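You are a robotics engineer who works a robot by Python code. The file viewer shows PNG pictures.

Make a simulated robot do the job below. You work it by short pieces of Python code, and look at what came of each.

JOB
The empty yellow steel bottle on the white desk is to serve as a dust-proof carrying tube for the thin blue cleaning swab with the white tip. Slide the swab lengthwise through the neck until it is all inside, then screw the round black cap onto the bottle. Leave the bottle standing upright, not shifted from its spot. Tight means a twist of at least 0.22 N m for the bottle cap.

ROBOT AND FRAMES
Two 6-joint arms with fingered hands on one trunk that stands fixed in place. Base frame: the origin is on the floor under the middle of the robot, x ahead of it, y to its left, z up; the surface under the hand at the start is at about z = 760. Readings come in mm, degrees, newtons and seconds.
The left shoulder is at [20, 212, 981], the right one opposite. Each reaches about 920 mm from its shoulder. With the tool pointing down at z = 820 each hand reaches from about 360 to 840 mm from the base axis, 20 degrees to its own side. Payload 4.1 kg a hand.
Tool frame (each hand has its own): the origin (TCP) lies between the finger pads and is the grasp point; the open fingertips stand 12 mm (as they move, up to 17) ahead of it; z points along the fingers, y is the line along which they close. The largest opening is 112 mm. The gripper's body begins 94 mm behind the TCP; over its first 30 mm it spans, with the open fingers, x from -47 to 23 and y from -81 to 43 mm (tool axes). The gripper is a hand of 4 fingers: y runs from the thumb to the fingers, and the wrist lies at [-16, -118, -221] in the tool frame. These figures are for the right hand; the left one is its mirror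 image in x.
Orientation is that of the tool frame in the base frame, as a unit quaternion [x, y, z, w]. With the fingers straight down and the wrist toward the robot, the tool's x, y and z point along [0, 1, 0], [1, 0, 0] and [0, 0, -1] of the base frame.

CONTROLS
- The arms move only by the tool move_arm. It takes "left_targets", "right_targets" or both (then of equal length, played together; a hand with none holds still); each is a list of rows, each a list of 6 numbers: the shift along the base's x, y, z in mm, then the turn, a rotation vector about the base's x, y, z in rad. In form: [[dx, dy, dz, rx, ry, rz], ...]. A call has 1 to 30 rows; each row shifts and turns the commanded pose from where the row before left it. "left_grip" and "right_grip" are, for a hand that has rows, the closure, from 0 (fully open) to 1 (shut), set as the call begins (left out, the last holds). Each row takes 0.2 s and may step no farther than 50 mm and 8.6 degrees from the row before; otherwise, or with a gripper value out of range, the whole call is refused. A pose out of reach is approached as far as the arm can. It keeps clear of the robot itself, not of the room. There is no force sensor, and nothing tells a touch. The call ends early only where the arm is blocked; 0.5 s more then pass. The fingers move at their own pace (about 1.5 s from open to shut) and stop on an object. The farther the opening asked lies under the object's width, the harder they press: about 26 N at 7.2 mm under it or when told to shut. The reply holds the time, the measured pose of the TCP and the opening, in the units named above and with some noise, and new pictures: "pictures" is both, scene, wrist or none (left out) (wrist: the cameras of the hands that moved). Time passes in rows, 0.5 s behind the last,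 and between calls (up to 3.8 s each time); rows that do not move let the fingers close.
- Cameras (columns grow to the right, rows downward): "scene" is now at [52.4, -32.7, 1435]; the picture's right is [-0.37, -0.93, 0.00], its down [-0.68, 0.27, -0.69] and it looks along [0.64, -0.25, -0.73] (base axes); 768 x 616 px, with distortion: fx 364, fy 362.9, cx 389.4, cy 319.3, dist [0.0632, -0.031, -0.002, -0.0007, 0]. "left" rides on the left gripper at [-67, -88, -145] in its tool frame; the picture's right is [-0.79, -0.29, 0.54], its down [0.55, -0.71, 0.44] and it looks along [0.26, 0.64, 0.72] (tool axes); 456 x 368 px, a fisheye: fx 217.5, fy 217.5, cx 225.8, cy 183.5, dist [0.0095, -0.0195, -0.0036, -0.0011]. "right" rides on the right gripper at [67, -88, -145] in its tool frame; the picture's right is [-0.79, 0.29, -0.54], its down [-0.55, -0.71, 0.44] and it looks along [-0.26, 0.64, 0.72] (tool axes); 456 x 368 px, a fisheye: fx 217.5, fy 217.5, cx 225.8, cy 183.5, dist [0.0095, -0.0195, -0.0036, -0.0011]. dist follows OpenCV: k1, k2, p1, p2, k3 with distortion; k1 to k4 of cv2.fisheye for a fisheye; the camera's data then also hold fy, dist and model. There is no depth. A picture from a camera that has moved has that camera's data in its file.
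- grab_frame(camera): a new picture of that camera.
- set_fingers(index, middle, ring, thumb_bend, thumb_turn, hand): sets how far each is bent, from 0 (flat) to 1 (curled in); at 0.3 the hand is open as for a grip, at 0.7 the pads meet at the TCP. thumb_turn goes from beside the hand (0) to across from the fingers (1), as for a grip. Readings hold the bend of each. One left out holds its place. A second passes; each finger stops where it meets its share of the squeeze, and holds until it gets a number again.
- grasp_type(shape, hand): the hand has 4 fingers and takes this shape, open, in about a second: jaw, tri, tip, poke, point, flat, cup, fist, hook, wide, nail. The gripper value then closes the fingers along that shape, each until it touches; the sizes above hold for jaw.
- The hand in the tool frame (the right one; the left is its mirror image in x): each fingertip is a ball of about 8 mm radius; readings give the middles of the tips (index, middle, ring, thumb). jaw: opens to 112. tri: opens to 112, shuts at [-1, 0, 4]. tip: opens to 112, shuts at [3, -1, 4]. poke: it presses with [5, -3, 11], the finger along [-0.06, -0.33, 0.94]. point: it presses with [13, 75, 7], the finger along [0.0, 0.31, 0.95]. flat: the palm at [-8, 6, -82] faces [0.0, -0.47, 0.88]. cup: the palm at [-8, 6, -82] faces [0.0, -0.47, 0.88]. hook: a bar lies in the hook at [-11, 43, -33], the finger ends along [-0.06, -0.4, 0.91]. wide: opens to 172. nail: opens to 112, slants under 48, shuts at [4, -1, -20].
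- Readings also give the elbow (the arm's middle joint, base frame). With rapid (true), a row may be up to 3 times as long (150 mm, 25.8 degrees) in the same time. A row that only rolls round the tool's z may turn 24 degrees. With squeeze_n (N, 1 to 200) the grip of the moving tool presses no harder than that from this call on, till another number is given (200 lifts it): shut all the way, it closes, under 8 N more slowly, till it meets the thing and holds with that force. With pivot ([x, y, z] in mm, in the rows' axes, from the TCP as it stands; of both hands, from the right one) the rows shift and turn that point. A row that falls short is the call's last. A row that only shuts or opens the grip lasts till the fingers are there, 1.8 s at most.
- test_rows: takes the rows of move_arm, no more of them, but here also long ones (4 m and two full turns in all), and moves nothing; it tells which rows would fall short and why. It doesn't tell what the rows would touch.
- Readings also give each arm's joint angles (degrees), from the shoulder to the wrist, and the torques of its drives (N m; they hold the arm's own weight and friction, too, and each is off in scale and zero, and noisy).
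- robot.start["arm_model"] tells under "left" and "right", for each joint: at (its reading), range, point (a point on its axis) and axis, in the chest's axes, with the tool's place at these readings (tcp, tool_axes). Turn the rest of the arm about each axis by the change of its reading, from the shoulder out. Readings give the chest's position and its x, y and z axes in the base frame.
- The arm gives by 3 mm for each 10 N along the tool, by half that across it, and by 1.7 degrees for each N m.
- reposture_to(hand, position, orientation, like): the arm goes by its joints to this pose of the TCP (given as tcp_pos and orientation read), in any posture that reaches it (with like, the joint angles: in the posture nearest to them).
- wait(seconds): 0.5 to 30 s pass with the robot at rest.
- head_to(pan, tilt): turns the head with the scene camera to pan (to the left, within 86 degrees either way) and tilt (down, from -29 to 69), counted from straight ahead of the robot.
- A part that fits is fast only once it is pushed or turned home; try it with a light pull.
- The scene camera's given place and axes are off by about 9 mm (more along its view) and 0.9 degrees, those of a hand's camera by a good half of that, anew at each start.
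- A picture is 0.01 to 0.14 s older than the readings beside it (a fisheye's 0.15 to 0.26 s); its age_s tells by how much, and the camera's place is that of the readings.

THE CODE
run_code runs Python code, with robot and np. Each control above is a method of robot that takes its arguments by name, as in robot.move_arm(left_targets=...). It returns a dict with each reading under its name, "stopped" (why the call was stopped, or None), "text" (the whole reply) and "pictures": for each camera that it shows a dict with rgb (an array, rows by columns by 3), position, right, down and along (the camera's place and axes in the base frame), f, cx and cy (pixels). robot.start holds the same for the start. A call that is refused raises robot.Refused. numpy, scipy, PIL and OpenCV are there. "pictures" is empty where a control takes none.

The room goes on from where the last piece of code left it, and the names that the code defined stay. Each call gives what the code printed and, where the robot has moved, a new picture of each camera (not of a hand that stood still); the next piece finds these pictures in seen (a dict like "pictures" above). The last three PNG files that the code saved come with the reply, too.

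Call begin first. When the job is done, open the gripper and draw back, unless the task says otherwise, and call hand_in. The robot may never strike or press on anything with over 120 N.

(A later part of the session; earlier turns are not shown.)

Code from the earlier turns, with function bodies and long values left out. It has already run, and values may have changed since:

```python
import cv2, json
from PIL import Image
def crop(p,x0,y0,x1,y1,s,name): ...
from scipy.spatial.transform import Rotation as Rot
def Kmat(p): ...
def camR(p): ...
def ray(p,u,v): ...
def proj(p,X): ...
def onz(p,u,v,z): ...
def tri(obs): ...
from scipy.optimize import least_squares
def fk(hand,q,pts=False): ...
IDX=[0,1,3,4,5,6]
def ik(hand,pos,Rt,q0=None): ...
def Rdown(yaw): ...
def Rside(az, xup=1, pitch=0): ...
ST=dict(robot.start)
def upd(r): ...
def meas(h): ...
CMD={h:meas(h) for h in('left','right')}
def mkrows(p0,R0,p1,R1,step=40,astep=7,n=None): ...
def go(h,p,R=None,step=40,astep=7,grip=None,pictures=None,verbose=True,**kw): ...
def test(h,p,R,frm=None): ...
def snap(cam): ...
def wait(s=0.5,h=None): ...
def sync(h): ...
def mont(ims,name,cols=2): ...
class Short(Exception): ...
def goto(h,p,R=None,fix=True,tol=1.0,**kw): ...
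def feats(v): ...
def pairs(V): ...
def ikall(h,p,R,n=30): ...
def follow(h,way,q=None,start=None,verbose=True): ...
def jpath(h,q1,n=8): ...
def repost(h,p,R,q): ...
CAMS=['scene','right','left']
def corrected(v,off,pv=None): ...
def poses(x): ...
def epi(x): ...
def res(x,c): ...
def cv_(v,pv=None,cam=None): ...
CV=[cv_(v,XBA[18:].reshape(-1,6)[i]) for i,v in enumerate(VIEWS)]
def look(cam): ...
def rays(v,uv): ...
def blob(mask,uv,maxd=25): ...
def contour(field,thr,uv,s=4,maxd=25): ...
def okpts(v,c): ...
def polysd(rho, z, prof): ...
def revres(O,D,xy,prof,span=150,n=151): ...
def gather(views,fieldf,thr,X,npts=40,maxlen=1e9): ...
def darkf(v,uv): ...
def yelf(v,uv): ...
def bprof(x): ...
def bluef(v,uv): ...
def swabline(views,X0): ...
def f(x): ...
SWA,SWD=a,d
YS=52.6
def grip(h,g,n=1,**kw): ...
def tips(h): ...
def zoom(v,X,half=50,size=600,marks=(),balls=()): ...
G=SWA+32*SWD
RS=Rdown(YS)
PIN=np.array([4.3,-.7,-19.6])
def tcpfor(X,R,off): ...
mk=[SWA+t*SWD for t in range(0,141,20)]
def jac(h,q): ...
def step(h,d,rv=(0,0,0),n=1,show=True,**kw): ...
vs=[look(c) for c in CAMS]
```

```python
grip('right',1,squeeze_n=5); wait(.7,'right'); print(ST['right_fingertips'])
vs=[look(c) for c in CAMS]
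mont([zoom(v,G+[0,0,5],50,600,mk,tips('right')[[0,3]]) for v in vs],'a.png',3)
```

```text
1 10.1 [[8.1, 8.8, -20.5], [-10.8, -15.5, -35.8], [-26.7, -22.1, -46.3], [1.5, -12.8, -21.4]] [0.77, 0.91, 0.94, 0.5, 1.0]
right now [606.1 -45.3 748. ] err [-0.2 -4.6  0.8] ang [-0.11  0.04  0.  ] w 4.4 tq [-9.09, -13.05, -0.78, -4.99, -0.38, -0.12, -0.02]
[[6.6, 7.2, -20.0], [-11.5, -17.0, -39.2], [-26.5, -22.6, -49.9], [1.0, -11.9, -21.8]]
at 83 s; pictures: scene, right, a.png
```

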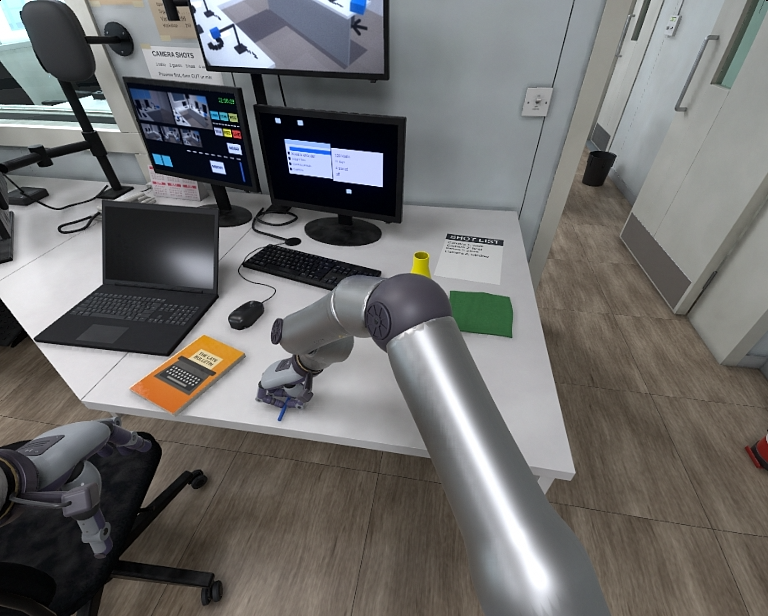

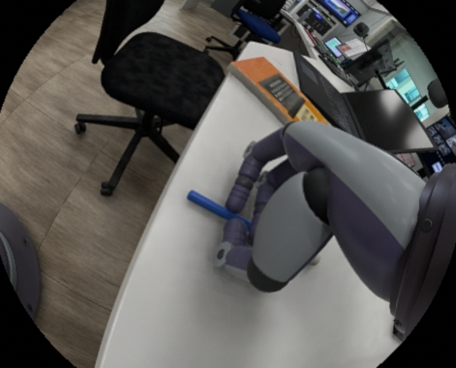

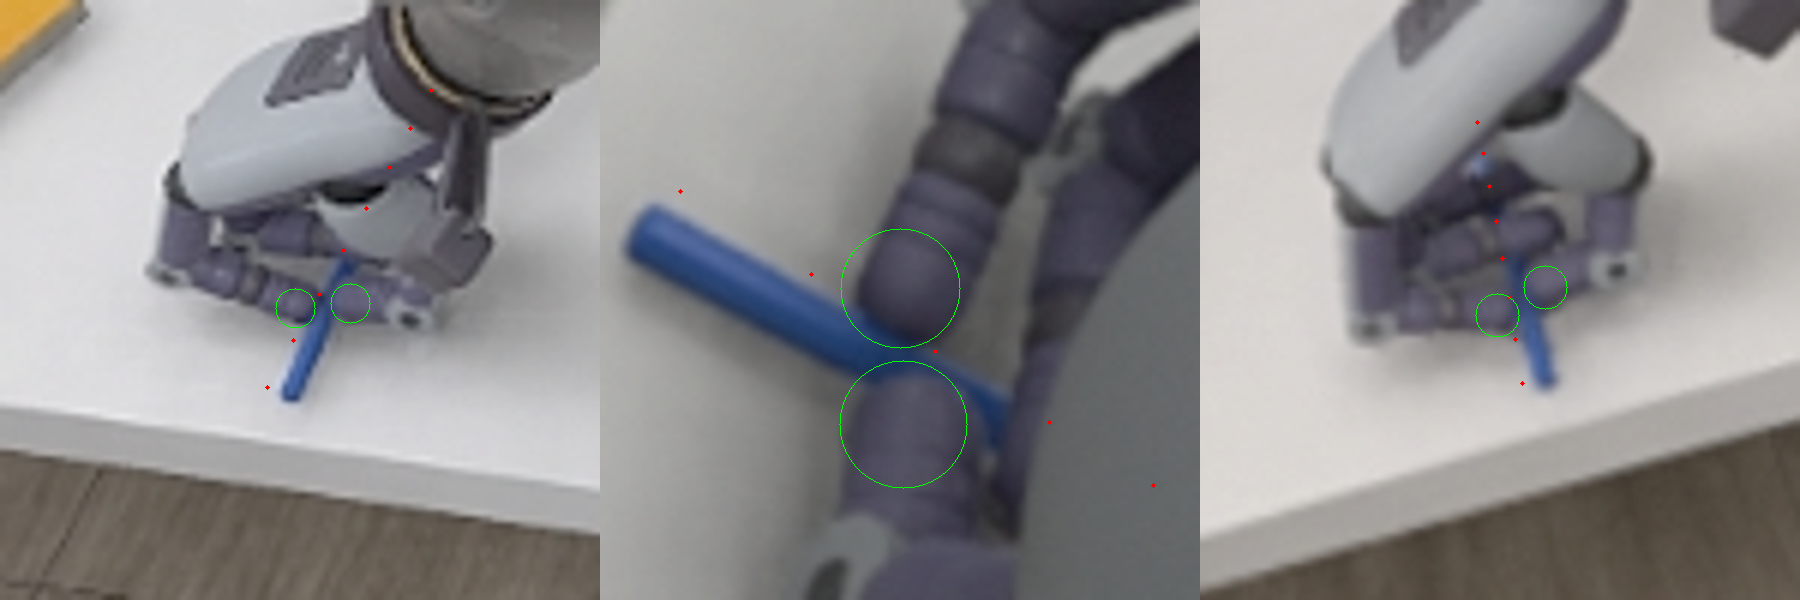

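```python
step('right',[0,0,24],n=3); wait(.7,'right'); print(ST['right_fingertips'])
vs=[look(c) for c in CAMS]
mont([zoom(v,G+[20,-15,15],60,600,(),tips('right')[[0,3]]) for v in vs],'a.png',3)
```

```text
[606.2, -42.4, 771.3] cmd [606.3 -40.7 771.2] tq [-10.03, -13.98, -0.69, -5.65, -0.41, -0.5, 0.05] w 2.4 [[6.6, 7.2, -20.0], [0.5, -11.3, -21.3]]
right now [606.2 -42.4 771. ] err [-0.1 -1.7 -0.2] ang [-0.11  0.04  0.  ] w 2.4 tq [-9.81, -14.04, -0.7, -6.02, -0.32, -0.57, 0.0]
[[6.6, 7.2, -20.0], [-10.9, -19.9, -52.5], [-28.7, -23.6, -60.7], [0.5, -11.3, -21.3]]
at 85 s; pictures: scene, right, a.png
```

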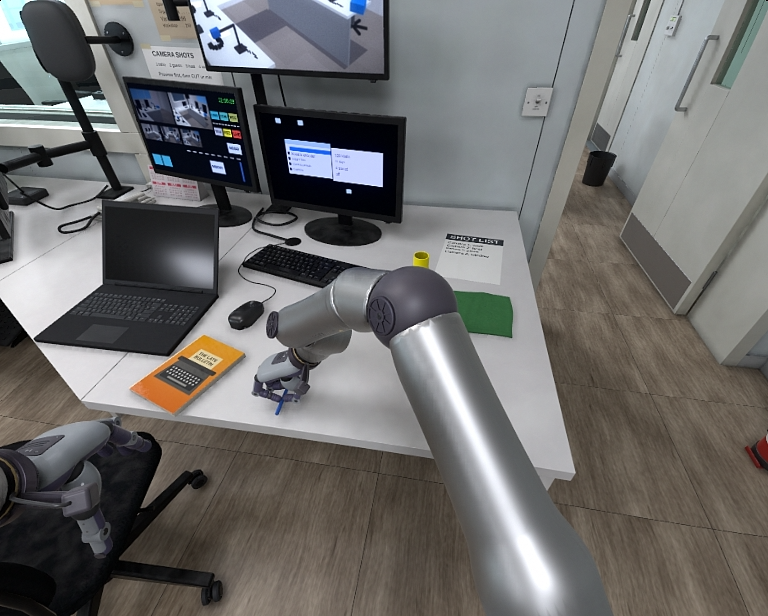

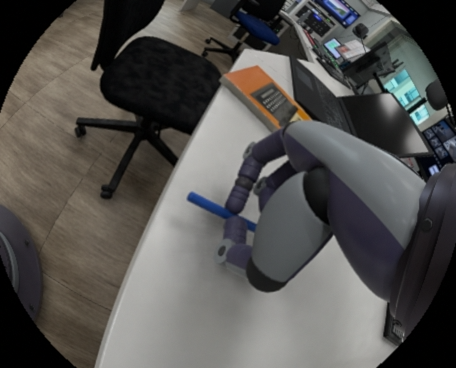

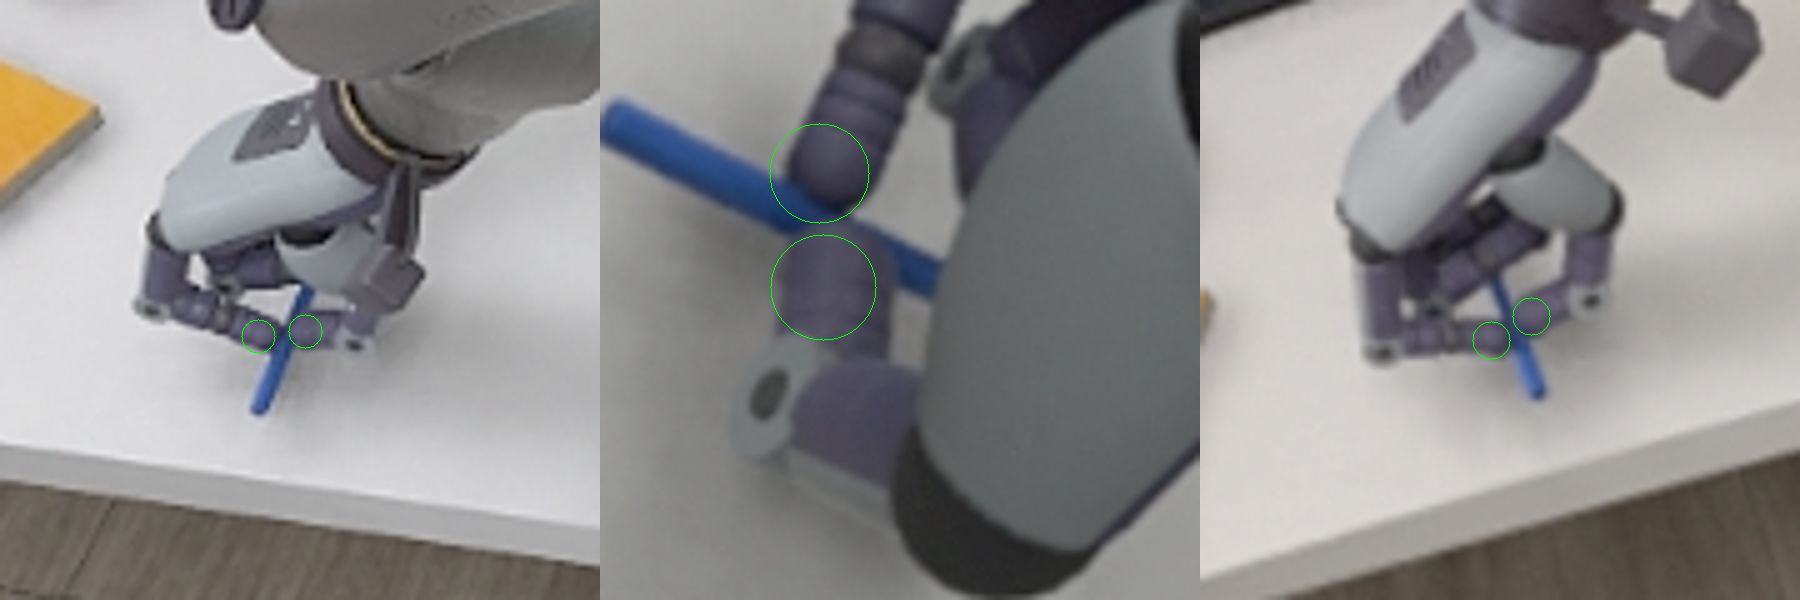

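```python
step('right',[0,0,96],n=12); wait(.5,'right')
vs=[look(c) for c in CAMS]
p,R=meas('right')
mont([zoom(v,p+R@[-30,0,-20],70,600,(),tips('right')[[0,3]]) for v in vs],'a.png',3)
sol=ikall('right',[620,-130,960],Rside(20),15); print([q.round() for q in sol])
for q in sol: jpath('right',q); print()
```

```text
[607.1, -44.0, 864.7] cmd [606.3 -40.7 867.2] tq [-9.29, -13.0, -0.73, -6.76, -0.49, -0.63, 0.06] w 2.4 [[6.6, 7.2, -20.0], [0.5, -11.3, -21.3]]
right now [607.  -44.  864.4] err [ 0.7 -3.3 -2.8] ang [-0.11  0.04  0.  ] w 2.4 tq [-9.27, -13.28, -0.67, -6.51, -0.42, -0.76, 0.01]
[array([-23.,  52.,   0., 118.,  39., -88.,  64.]), array([  -6.,   51.,    0.,  132., -157.,   98., -108.])]
[607. -44. 866.] [-0.  0. -1.] wrist [ 548. -149. 1087.] elbow [ 303. -210. 1226.]
[626. -13. 860.] [ 0.03  0.2  -0.98] wrist [ 530. -134. 1059.] elbow [ 304. -204. 1224.]
[644.   3. 862.] [ 0.12  0.39 -0.91] wrist [ 509. -122. 1033.] elbow [ 305. -197. 1222.]
[660.   1. 869.] [ 0.28  0.53 -0.8 ] wrist [ 485. -112. 1009.] elbow [ 307. -191. 1220.]
[669. -17. 882.] [ 0.48  0.59 -0.65] wrist [ 459. -104.  988.] elbow [ 308. -184. 1219.]
[667. -48. 901.] [ 0.68  0.57 -0.46] wrist [431. -99. 970.] elbow [ 308. -178. 1217.]
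[651. -89. 927.] [ 0.84  0.48 -0.24] wrist [402. -96. 955.] elbow [ 309. -171. 1215.]
[ 620. -130.  960.] [0.94 0.34 0.  ] wrist [372. -95. 944.] elbow [ 310. -165. 1213.]

[607. -44. 866.] [-0.  0. -1.] wrist [ 548. -149. 1087.] elbow [ 303. -210. 1226.]
[ 566. -137.  817.] [ 0.04 -0.41 -0.91] wrist [ 548. -155. 1068.] elbow [ 307. -215. 1221.]
[ 551. -229.  809.] [ 0.21 -0.69 -0.7 ] wrist [ 544. -151. 1048.] elbow [ 311. -221. 1215.]
[ 565. -295.  832.] [ 0.47 -0.76 -0.45] wrist [ 532. -140. 1026.] elbow [ 315. -226. 1210.]
[ 600. -316.  869.] [ 0.73 -0.64 -0.24] wrist [ 509. -124. 1002.] elbow [ 319. -232. 1205.]
[ 634. -287.  906.] [ 0.93 -0.36 -0.11] wrist [ 474. -108.  979.] elbow [ 323. -238. 1199.]
[ 646. -218.  935.] [ 1.   -0.01 -0.04] wrist [427. -97. 958.] elbow [ 326. -244. 1193.]
[ 620. -130.  960.] [0.94 0.34 0.  ] wrist [372. -95. 943.] elbow [ 329. -251. 1188.]
at 88 s; pictures: scene, right, a.png
```

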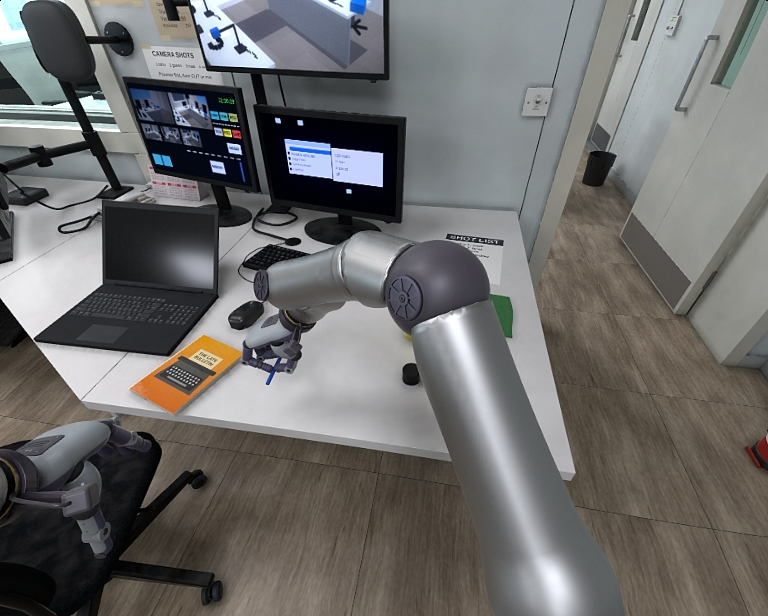

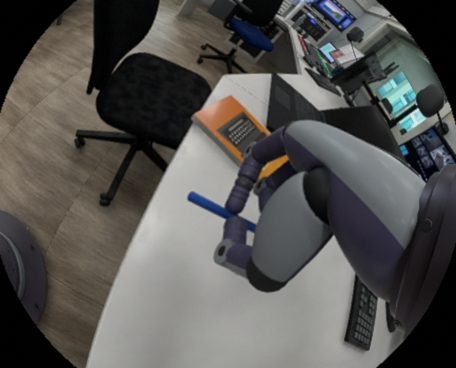

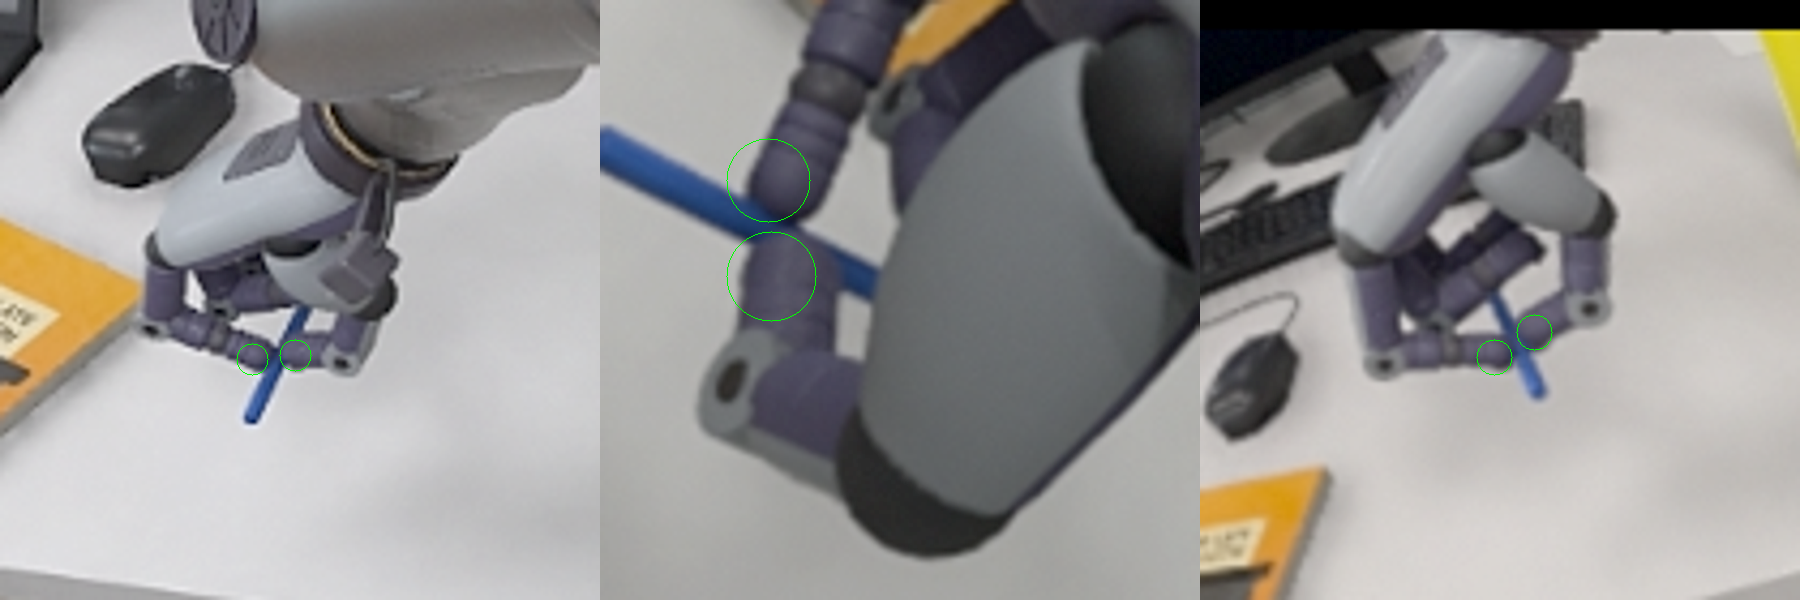

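```python
P1=np.array([650,-150,990.]); R1=Rside(25)
q,e=ik('right',P1,R1,sol[0]); print(q,e)
q0=np.array(ST['right_joint angles'])
low=min((lambda pr:(pr[0]+pr[1]@[-110,15,-15])[2])(fk('right',q0+(q-q0)*s)) for s in np.linspace(0,1,20)); print(low)
assert low>820 and e<.5
t=ST['time']; repost('right',P1,R1,q); print(ST['time']-t); wait(.5,'right')
vs=[look(c) for c in CAMS]
p,R=meas('right')
mont([zoom(v,p+R@[-30,0,-20],70,600,(),tips('right')[[0,3]]) for v in vs],'a.png',3)
```

```text
[-18.279  45.823   0.    116.61   30.116 -78.823  61.612] 5.116960298323312e-13
840.9390399373225
Traceback (most recent call last):
  File "code24", line 7, in <module>
    t=ST['time']; repost('right',P1,R1,q); print(ST['time']-t); wait(.5,'right')
                  ~~~~~~^^^^^^^^^^^^^^^^^
  File "code10", line 7, in repost
    r=upd(robot.reposture_to(hand=h,position=list(map(float,p)),orientation=list(map(float,Rot.from_matrix(R).as_quat())),like=list(map(float,q))))
          ~~~~~~~~~~~~~~~~~~^^^^^^^^^^^^^^^^^^^^^^^^^^^^^^^^^^^^^^^^^^^^^^^^^^^^^^^^^^^^^^^^^^^^^^^^^^^^^^^^^^^^^^^^^^^^^^^^^^^^^^^^^^^^^^^^^^^^^^
Refused: it found no way there; nothing moved
at 88 s; pictures: scene
```

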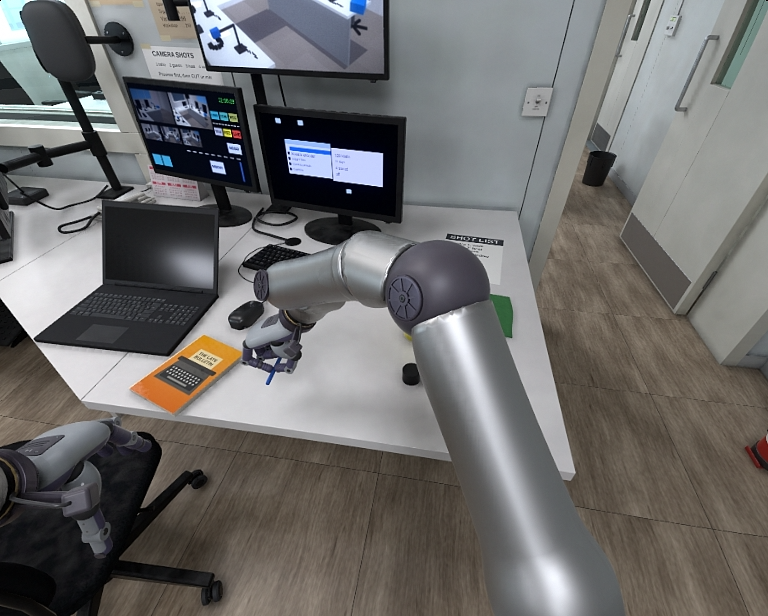

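```python
sync('right')
for P,az in [([650,-150,990],25),([720,-170,1020],35),([700,-250,1100],30),([691,-412,1130],20),([691,-412,1130],10),([691,-412,1060],20)]:
    q,e=ik('right',np.array(P,float),Rside(az),sol[0]); print(P,az,q.round(),round(e,1)); test('right',P,Rside(az)); print()
```

```text
[650, -150, 990] 25 [-18.  46.   0. 117.  30. -79.  62.] 0.0
right hand would fall short: row 9, 10 (row 9: joint 4 at its end (1 is at the shoulder); short by 17.0 mm and 15.0 degrees; another posture of the arm reaches the last pose)
right fingertips at the last pose, as now bent (base frame): [[633.0, -165.0, 1000.0], [593.0, -154.0, 981.0], [583.0, -155.0, 964.0], [625.0, -149.0, 993.0]]

[720, -170, 1020] 35 [-10.  43.   0. 105.  14. -60.  63.] 0.0
right hand would fall short: row 10 (row 10: joint 4 at its end (1 is at the shoulder); short by 17.0 mm and 11.0 degrees; another posture of the arm reaches the last pose)
right fingertips at the last pose, as now bent (base frame): [[706.0, -187.0, 1030.0], [664.0, -183.0, 1011.0], [655.0, -186.0, 994.0], [695.0, -173.0, 1023.0]]

[700, -250, 1100] 30 [ -7.  30.   0. 106.  18. -50.  58.] 0.0
right hand would fall short: row 10 (row 10: joint 4 at its end (1 is at the shoulder); short by 24.0 mm and 11.0 degrees; another posture of the arm reaches the last pose)
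right fingertips at the last pose, as now bent (base frame): [[685.0, -266.0, 1110.0], [643.0, -259.0, 1091.0], [634.0, -260.0, 1074.0], [675.0, -251.0, 1103.0]]

[691, -412, 1130] 20 [  7.  25.   0. 100.  14. -41.  59.] 0.0
right hand would fall short: row 10 (row 10: joint 4 at its end (1 is at the shoulder); short by 10.0 mm and 4.0 degrees; another posture of the arm reaches the last pose)
right fingertips at the last pose, as now bent (base frame): [[673.0, -425.0, 1140.0], [634.0, -411.0, 1121.0], [624.0, -411.0, 1104.0], [666.0, -409.0, 1133.0]]

[691, -412, 1130] 10 [  2.  26.   0.  97.  32. -48.  45.] 0.0
right hand would fall short: row 9, 10 (row 9: joint 4 at its end (1 is at the shoulder); short by 21.0 mm and 8.0 degrees; another posture of the arm reaches the last pose)
right fingertips at the last pose, as now bent (base frame): [[671.0, -422.0, 1140.0], [635.0, -401.0, 1121.0], [625.0, -400.0, 1104.0], [667.0, -405.0, 1133.0]]

[691, -412, 1060] 20 [  9.  31.   0. 105.   8. -52.  65.] 0.0
right hand would fall short: row 10 (row 10: joint 4 at its end (1 is at the shoulder); short by 7.0 mm and 3.0 degrees; another posture of the arm reaches the last pose)
right fingertips at the last pose, as now bent (base frame): [[673.0, -425.0, 1070.0], [634.0, -411.0, 1051.0], [624.0, -411.0, 1034.0], [666.0, -409.0, 1063.0]]
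at 88 s; pictures: scene
```

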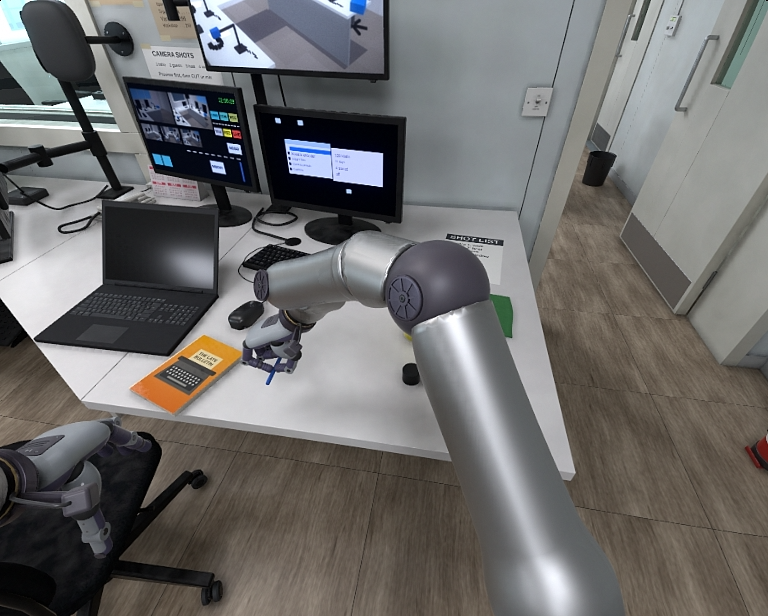

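```python
step('right',[0,-30,60],n=8)
for P,az in [([720,-170,1020],35),([700,-220,1100],30)]:
    P1=np.array(P,float); R1=Rside(az); q,e=ik('right',P1,R1,sol[0]); q0=np.array(ST['right_joint angles'])
    low=min((lambda pr:(pr[0]+pr[1]@[-110,15,-15])[2])(fk('right',q0+(q-q0)*s)) for s in np.linspace(0,1,20)); print(low); jpath('right',q,5)
    try:
        t=ST['time']; repost('right',P1,R1,q); print(ST['time']-t); break
    except robot.Refused as ex: print(ex)
wait(.5,'right')
vs=[look(c) for c in CAMS]
p,R=meas('right')
mont([zoom(v,p+R@[-30,0,-20],70,600,(),tips('right')[[0,3]]) for v in vs],'a.png',3)
```

```text
[605.8, -74.7, 927.5] cmd [607.  -74.  924.4] tq [-8.64, -12.25, -0.73, -7.09, -0.46, -0.65, 0.01] w 0.8 [[6.8, 5.5, -19.8], [0.0, -10.6, -20.0]]
886.9462181991607
[606. -75. 927.] [-0.  0. -1.] wrist [ 548. -180. 1148.] elbow [ 281. -229. 1248.]
[657. -62. 924.] [ 0.09  0.29 -0.95] wrist [ 535. -183. 1108.] elbow [ 285. -234. 1244.]
[701. -74. 940.] [ 0.32  0.55 -0.77] wrist [ 518. -188. 1070.] elbow [ 290. -239. 1239.]
[ 727. -112.  975.] [ 0.61  0.66 -0.44] wrist [ 497. -194. 1035.] elbow [ 294. -244. 1234.]
[ 720. -170. 1020.] [ 0.82  0.57 -0.  ] wrist [ 471. -200. 1004.] elbow [ 298. -249. 1229.]
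it found no way there; nothing moved
939.8899285320866
[606. -75. 927.] [-0.  0. -1.] wrist [ 548. -180. 1148.] elbow [ 281. -229. 1248.]
[651. -69. 950.] [ 0.1   0.31 -0.95] wrist [ 527. -193. 1130.] elbow [ 272. -242. 1256.]
[691. -90. 990.] [ 0.34  0.56 -0.76] wrist [ 504. -205. 1114.] elbow [ 263. -254. 1263.]
[ 712. -143. 1043.] [ 0.65  0.63 -0.42] wrist [ 478. -217. 1098.] elbow [ 252. -265. 1269.]
[ 700. -220. 1100.] [0.87 0.5  0.  ] wrist [ 449. -228. 1084.] elbow [ 241. -276. 1276.]
it found no way there; nothing moved
right now [605.7 -74.6 927.2] err [-1.3 -0.6  2.8] ang [0. 0. 0.] w 0.8 tq [-9.17, -12.48, -0.71, -6.52, -0.43, -0.82, 0.01]
at 90 s; pictures: scene, right, a.png
```

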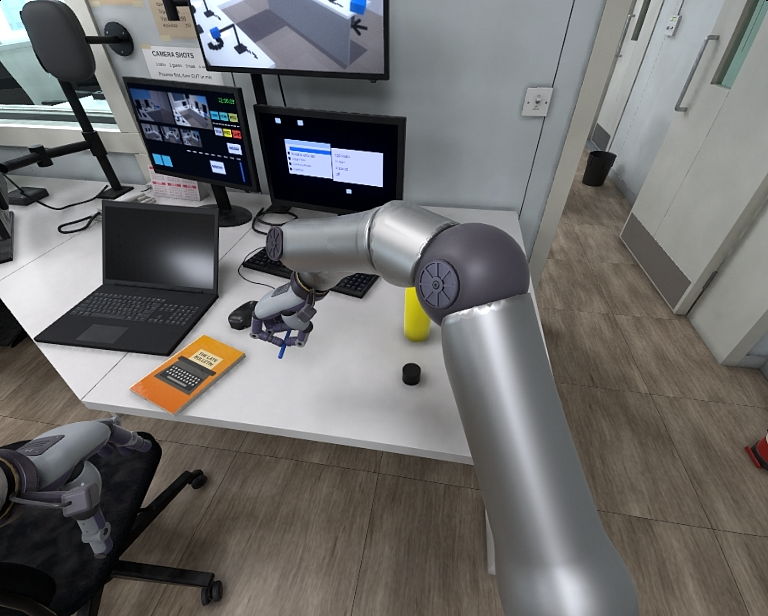

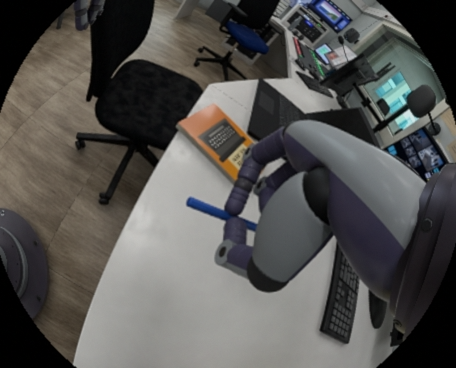

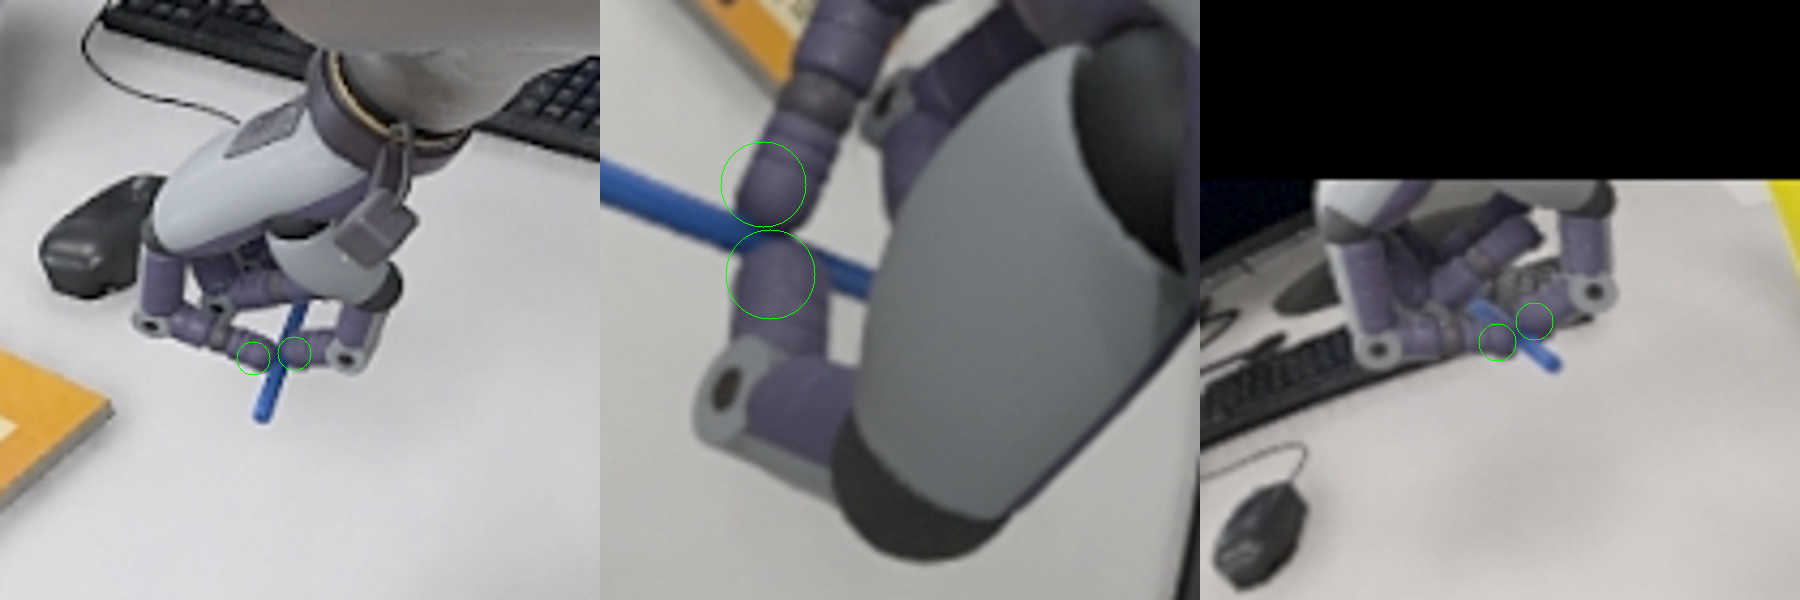

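```python
sync('right')
rows=[[0,0,d,0,0,0] for d in(-6,-14,-22,-25,-25,-25,-22,-16,-10,-6)]
r=upd(robot.move_arm(right_targets=rows)); sync('right'); print(r['right_tcp_pos'],r['right_grip_width'],r['right_fingertips'],r['right_joint torques'])
vs=[look(c) for c in CAMS]
p,R=meas('right')
mont([zoom(v,p+R@[-20,0,-20],70,600,(),tips('right')[[0,3]]) for v in vs],'a.png',3)
e1=onz(CV[25],84,403,762); e2=onz(CV[25],574,474,762); print(e1,e2)
```

```text
[605.2, -72.8, 755.6] 0.7 [[6.8, 5.5, -19.8], [-10.9, -19.9, -52.5], [-28.7, -23.6, -60.7], [0.0, -10.6, -20.0]] [-9.82, -14.5, -0.54, -5.15, -0.17, -0.5, -0.03]
[789.186 347.057 762.   ] [ 233.154 -508.573  762.   ]
at 93 s; pictures: scene, right, a.png
```

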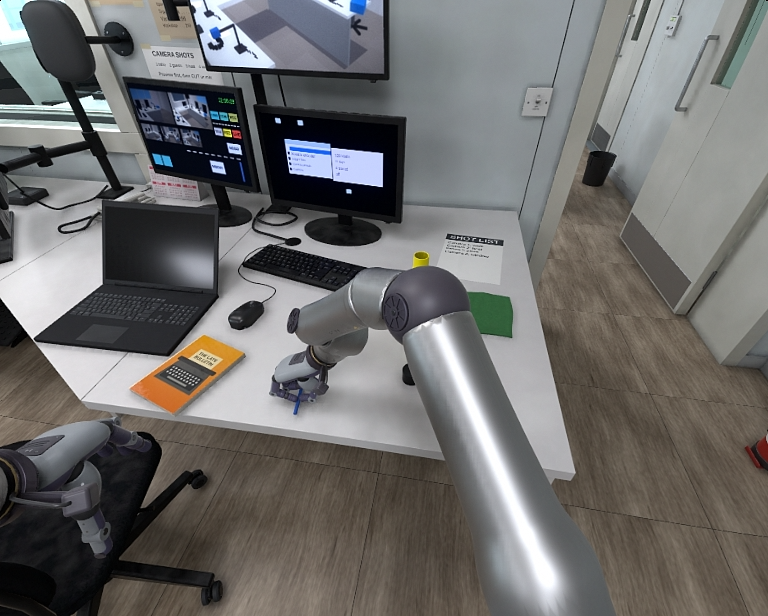

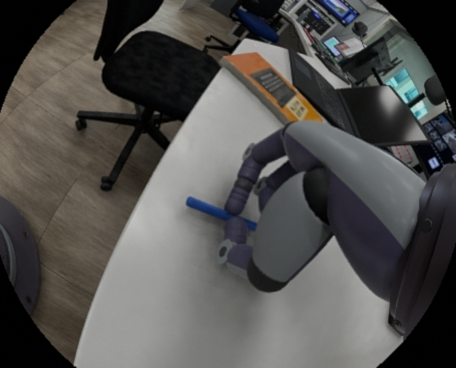

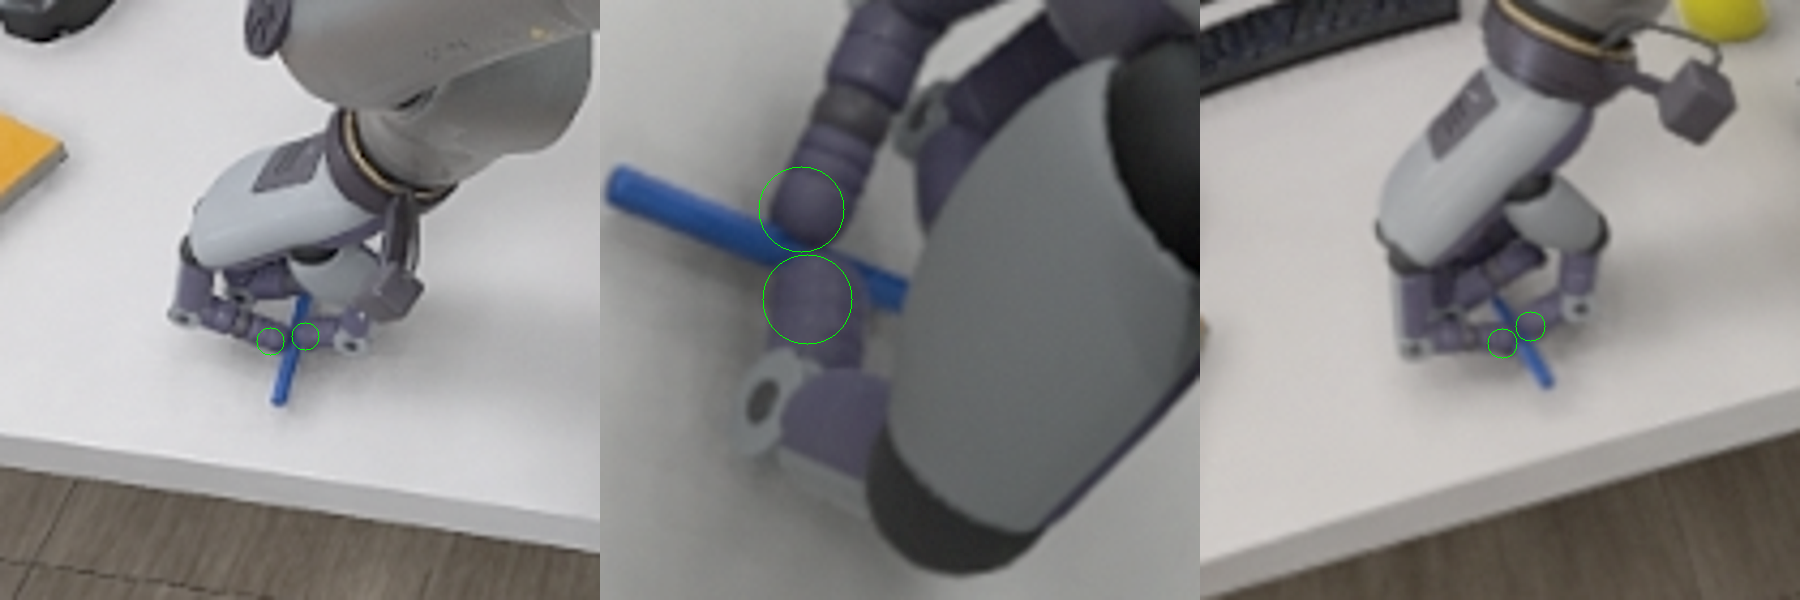

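```python
def bluepts(v,A,Bp,wid=9,thr=.3):
    F=bluef(v,None); f=v['rgb'].astype(float); m=(F>thr)&(f[...,1]>f[...,0]+6)
    a,b=proj(v,[A,Bp]); ys,xs=np.nonzero(m); P=np.c_[xs,ys].astype(float); d=b-a; t=np.clip((P-a)@d/(d@d),0,1)
    k=np.linalg.norm(P-a-t[:,None]*d,axis=1)<wid
    return P[k],F[ys[k],xs[k]]
def fitswab(views,A,Bp,wid=10):
    N=[];O=[];ends=[]
    for v in views:
        P,w=bluepts(v,A,Bp,wid*(2 if v['cam']=='right' else 1))
        if len(P)<10: continue
        D=rays(v,P); n=np.linalg.svd(D*np.sqrt(w)[:,None],full_matrices=False)[2][2]; N.append(n);O.append(v['position']); ends.append((v,P))
    N=np.array(N);O=np.array(O); d0=(Bp-A)/np.linalg.norm(Bp-A); U=np.linalg.svd(d0[None])[2][1:]
    f=lambda x:np.r_[((A+x[:2]@U-O)*N).sum(1),((Bp+x[2:]@U-O)*N).sum(1),x*.01]
    s=least_squares(f,np.zeros(4)); a=A+s.x[:2]@U;b=Bp+s.x[2:]@U; d=(b-a)/np.linalg.norm(b-a); T=[]
    for v,P in ends:
        D=rays(v,P); w=v['position']-a; bb=D@d; t=((w@d)-bb*(D@w))/(1-bb**2); T.append((t.min().round(1),t.max().round(1)))
    print('res',s.fun[:-4].round(1),'extent',T); return a,d,T
p,R=meas('right')
a,d,T=fitswab(vs,p+R@[38,-12,-14],p+R@[-40,10,-14]); print(a,d,np.degrees(np.arctan2(d[1],d[0])),(a-p)@R,d@R)
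# desk edge from views: points on upper edge
ims=[]
for i in(9,10,20,21):
    v=CV[i]; ims.append(zoom(v,[540,-30,762],60,480,[e1+(e2-e1)*s for s in np.linspace(0.3,.6,16)]))
mont(ims,'a.png',2)
```

```text
res [-1.6  1.1 -0.6 -1.3  0.9 -0.4] extent [(np.float64(-3.4), np.float64(66.7)), (np.float64(-2.9), np.float64(60.7)), (np.float64(-2.5), np.float64(65.7))]
[567.728 -59.438 775.208] [ 0.912 -0.409 -0.02 ] -24.144323374448714 [ 37.906 -12.333 -19.448] [-0.972  0.234  0.016]
at 93 s; pictures: a.png
```

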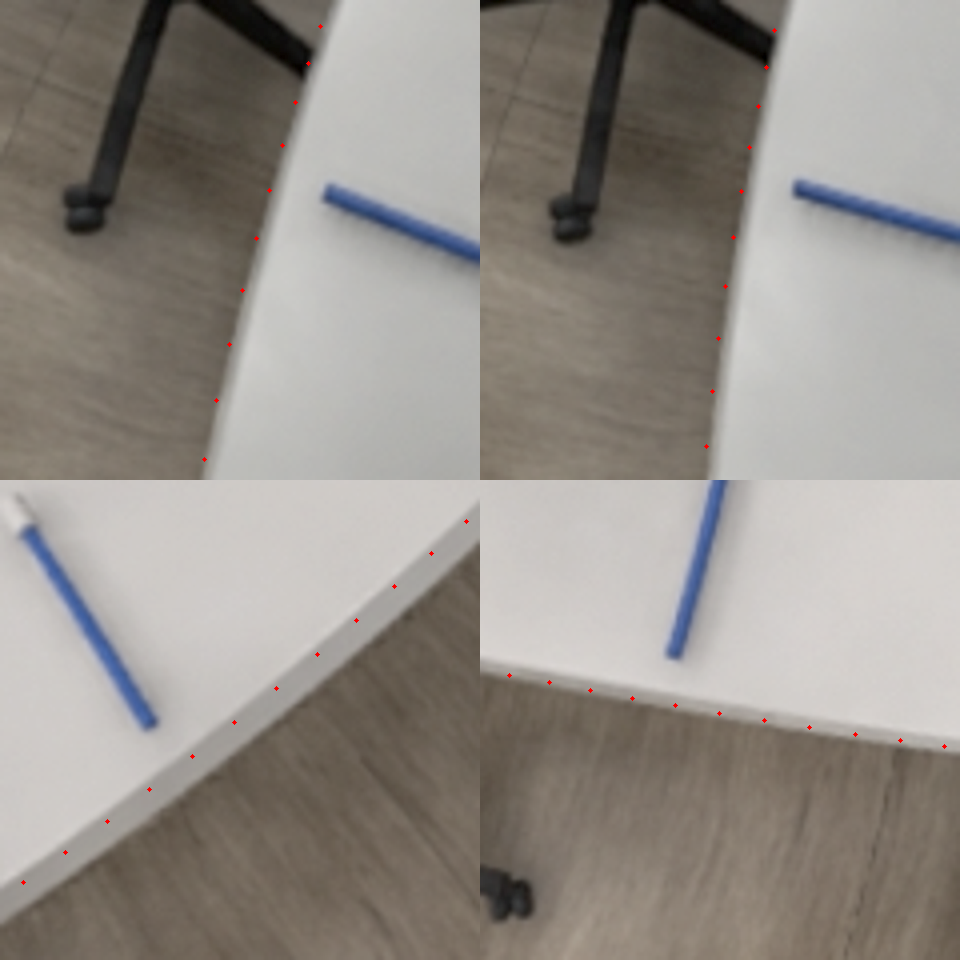

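```python
NIN=np.array([0.839,-0.545,0]); NIN/=np.linalg.norm(NIN); EDIR=np.array([-NIN[1],NIN[0],0])
from scipy.ndimage import map_coordinates
for i in(20,21,17,25,19):
    v=CV[i]; g=v['rgb'].mean(2); ss=np.arange(-15,25,1.)
    prof=np.mean([map_coordinates(g,proj(v,np.array([520,-67,762])+EDIR*u+ss[:,None]*NIN)[:,::-1].T,order=1) for u in range(-40,41,10)],0)
    print(i,dict(zip(ss[::2].astype(int).tolist(),prof[::2].round().astype(int).tolist())))
print((np.array([520,-67,762])-e2)@NIN,(a-np.array([520,-67,762]))@NIN)
for az in(-30,-15,0):
    follow('right',[([520,-70,762],Rdown(57)),([560,-100,900],Rdown(50)),([650,-170,1000],Rside(az)),([660,-250,1170],Rside(az)),([691,-412,1170],Rside(az)),([691,-412,1040],Rside(az))]); print()
```

```text
20 {-15: 63, -13: 59, -11: 77, -9: 120, -7: 139, -5: 139, -3: 138, -1: 138, 1: 141, 3: 163, 5: 184, 7: 184, 9: 184, 11: 184, 13: 184, 15: 184, 17: 184, 19: 185, 21: 185, 23: 185}
21 {-15: 79, -13: 79, -11: 78, -9: 79, -7: 78, -5: 77, -3: 87, -1: 127, 1: 147, 3: 156, 5: 182, 7: 193, 9: 193, 11: 193, 13: 193, 15: 194, 17: 193, 19: 194, 21: 194, 23: 194}
17 {-15: 65, -13: 77, -11: 106, -9: 131, -7: 142, -5: 143, -3: 142, -1: 141, 1: 147, 3: 163, 5: 182, 7: 192, 9: 194, 11: 193, 13: 193, 15: 192, 17: 192, 19: 193, 21: 193, 23: 192}
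25 {-15: 61, -13: 85, -11: 145, -9: 154, -7: 152, -5: 152, -3: 152, -1: 152, 1: 150, 3: 163, 5: 199, 7: 212, 9: 208, 11: 208, 13: 207, 15: 207, 17: 207, 19: 207, 21: 206, 23: 206}
19 {-15: 68, -13: 67, -11: 68, -9: 68, -7: 68, -5: 70, -3: 95, -1: 121, 1: 125, 3: 139, 5: 166, 7: 176, 9: 175, 11: 174, 13: 173, 15: 173, 17: 172, 19: 171, 21: 171, 23: 170}
0.006542378926701914 35.90527292080109
[520 -70 762] [-11.  47.   0. 101.  35.  14. -83.] worst 0.0
[ 560 -100  900] [-14.  35.   0.  95.   8.  26. -46.] worst 0.0
[ 650 -170 1000] [  24.   55.    0.  126.  164.  115. -121.] worst 311.7
[ 660 -250 1170] [  25.   19.    0.  119.  164.   66. -106.] worst 312.8
[ 691 -412 1170] [ 31.  20.   0.  97. 164.  40. -97.] worst 303.0
[ 691 -412 1040] [  36.   36.    0.  107.  164.   71. -103.] worst 251.1

[520 -70 762] [-11.  47.   0. 101.  35.  14. -83.] worst 0.0
[ 560 -100  900] [-14.  35.   0.  95.   8.  26. -46.] worst 0.0
[ 650 -170 1000] [  22.   53.    0.  127.  164.  110. -117.] worst 249.2
[ 660 -250 1170] [  21.   18.    0.  115.  164.   54. -101.] worst 249.3
[ 691 -412 1170] [ 28.  21.   0.  96. 164.  37. -96.] worst 233.7
[ 691 -412 1040] [  33.   35.    0.  105.  164.   64. -100.] worst 179.6

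[520 -70 762] [-11.  47.   0. 101.  35.  14. -83.] worst 0.0
[ 560 -100  900] [-14.  35.   0.  95.   8.  26. -46.] worst 0.0
[ 650 -170 1000] [  19.   48.    0.  125.  164.   95. -111.] worst 185.1
[ 660 -250 1170] [ 18.  18.   0. 112. 164.  47. -99.] worst 184.6
[ 691 -412 1170] [ 26.  21.   0.  95. 164.  35. -95.] worst 163.7
[ 691 -412 1040] [ 31.  34.   0. 104. 164.  59. -99.] worst 108.0
at 93 s; pictures: none, as the robot has not moved
```

```python
E0=np.array([520,-67,762])+3.5*NIN
p,R=meas('right'); end_t=((a-3*d)-p)@R   # handle end in tool frame
Rn=Rot.from_rotvec([0,0,np.radians(-33+24.1)]).as_matrix()@R
endw=E0+EDIR*((a-E0)@EDIR)-45*NIN
pn=endw-Rn@end_t; pn[2]=755; print(pn)
follow('right',[(pn,Rn)])
goto('right',pn,Rn,step=8,astep=2,tol=2)
print(ST['right_fingertips'],ST['right_joint torques'])
for k in range(3): step('right',[0,0,-1.5])
vs=[look(c) for c in CAMS]
p,R=meas('right')
mont([zoom(v,p+R@[-20,0,-20],70,600,[E0+EDIR*u for u in range(-60,61,20)],tips('right')[[0,3]]) for v in vs],'a.png',3)
```

```text
[540.283 -37.906 755.   ]
[540. -38. 755.] [-17.  50.   0. 105.  12.  -2. -44.] worst 2.2
Traceback (most recent call last):
  File "code30", line 8, in <module>
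    goto('right',pn,Rn,step=8,astep=2,tol=2)
    ~~~~^^^^^^^^^^^^^^^^^^^^^^^^^^^^^^^^^^^^
  File "code7", line 7, in goto
    if 'every row is in reach' not in t['text']: raise Short(t['text'])
                                                 ^^^^^^^^^^^^^^^^^^^^^^
Short: right hand would fall short: row 10 (row 10: the arm can't take that pose from this posture; short by 5.0 mm and 1.0 degrees; another posture of the arm reaches the last pose)
right fingertips at the last pose, as now bent (base frame): [[539.0, -31.0, 775.0], [534.0, -61.0, 806.0], [543.0, -75.0, 815.0], [532.0, -47.0, 775.0]]
at 93 s; pictures: scene
```

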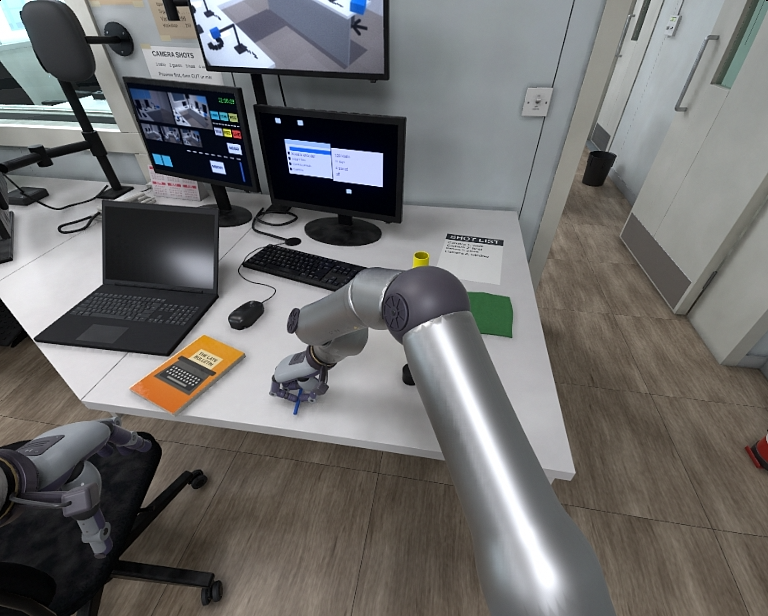

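```python
q0=ST['right_joint angles']; print(q0)
for u in(0,-40,-80,-120):
    for yaw in(48,52.6,57):
        q,e=ik('right',pn+EDIR*u,Rdown(yaw),[-11,47,0,101,35,14,-83]); print(u,yaw,(pn+EDIR*u).round(),q.round(),round(e,1))
```

```text
[-9.8, 55.0, 0.0, 83.3, 19.5, 19.6, -63.5]
0 48 [540. -38. 755.] [-16.  50.   0. 101.  25.   4. -61.] 0.0
0 52.6 [540. -38. 755.] [-15.  51.   0.  98.  29.   9. -70.] 0.0
0 57 [540. -38. 755.] [-14.  51.   0.  96.  30.  13. -75.] 0.0
-40 48 [518. -71. 755.] [-11.  47.   0. 104.  41.   6. -81.] 0.0
-40 52.6 [518. -71. 755.] [-11.  47.   0. 102.  39.  10. -83.] 0.0
-40 57 [518. -71. 755.] [-10.  48.   0. 101.  37.  13. -86.] 0.0
-80 48 [ 497. -105.  755.] [ -6.  44.   0. 107.  53.   7. -98.] 0.0
-80 52.6 [ 497. -105.  755.] [ -6.  44.   0. 106.  48.  11. -96.] 0.0
-80 57 [ 497. -105.  755.] [ -6.  44.   0. 105.  44.  14. -96.] 0.0
-120 48 [ 475. -139.  755.] [  -1.   40.    0.  111.   61.    9. -111.] 0.0
-120 52.6 [ 475. -139.  755.] [  -1.   41.    0.  110.   54.   12. -107.] 0.0
-120 57 [ 475. -139.  755.] [  -1.   41.    0.  109.   48.   15. -105.] 0.0
at 93 s; pictures: none, as the robot has not moved
```

```python
Rn=Rdown(52.6)
endw=E0+EDIR*((a-E0)@EDIR-35)-46*NIN
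pn=endw-Rn@end_t; pn[2]=755; print(pn)
follow('right',[(pn,Rn)])
goto('right',pn,Rn,step=8,astep=2,tol=2.5)
print(ST['right_fingertips'],ST['right_joint torques'])
for k in range(2): step('right',[0,0,-1.5])
vs=[look(c) for c in CAMS]
p,R=meas('right')
mont([zoom(v,p+R@[-20,0,-20],70,600,[E0+EDIR*u for u in range(-60,61,20)],tips('right')[[0,3]]) for v in vs],'a.png',3)
```

```text
[523.259 -60.516 755.   ]
[523. -61. 755.] [-12.  48.   0. 101.  37.   9. -80.] worst 0.0
right at [524.2 -61.5 753.4] err [ 0.9 -1.  -1.6] ang [-0.07  0.15 -0.16] w 0.9 q [-11.9, 48.3, 0.0, 100.9, 35.6, 9.3, -78.6]
[[7.1, 5.6, -19.5], [-10.9, -19.9, -52.5], [-28.7, -23.6, -60.7], [0.0, -10.6, -20.0]] [-8.83, -12.5, -0.61, -5.03, -0.17, -0.06, 0.04]
[524.5, -61.7, 752.9] cmd [523.3 -60.5 753.5] tq [-8.69, -12.29, -0.91, -4.81, -0.02, -0.14, -0.03] w 0.9 [[7.1, 5.6, -19.5], [0.0, -10.6, -20.0]]
[523.1, -62.3, 751.7] cmd [523.3 -60.5 752. ] tq [-9.09, -12.19, -0.81, -4.91, -0.14, -0.16, 0.06] w 0.5 [[7.1, 5.6, -19.5], [0.0, -10.6, -20.0]]
at 96 s; pictures: scene, right, a.png
```

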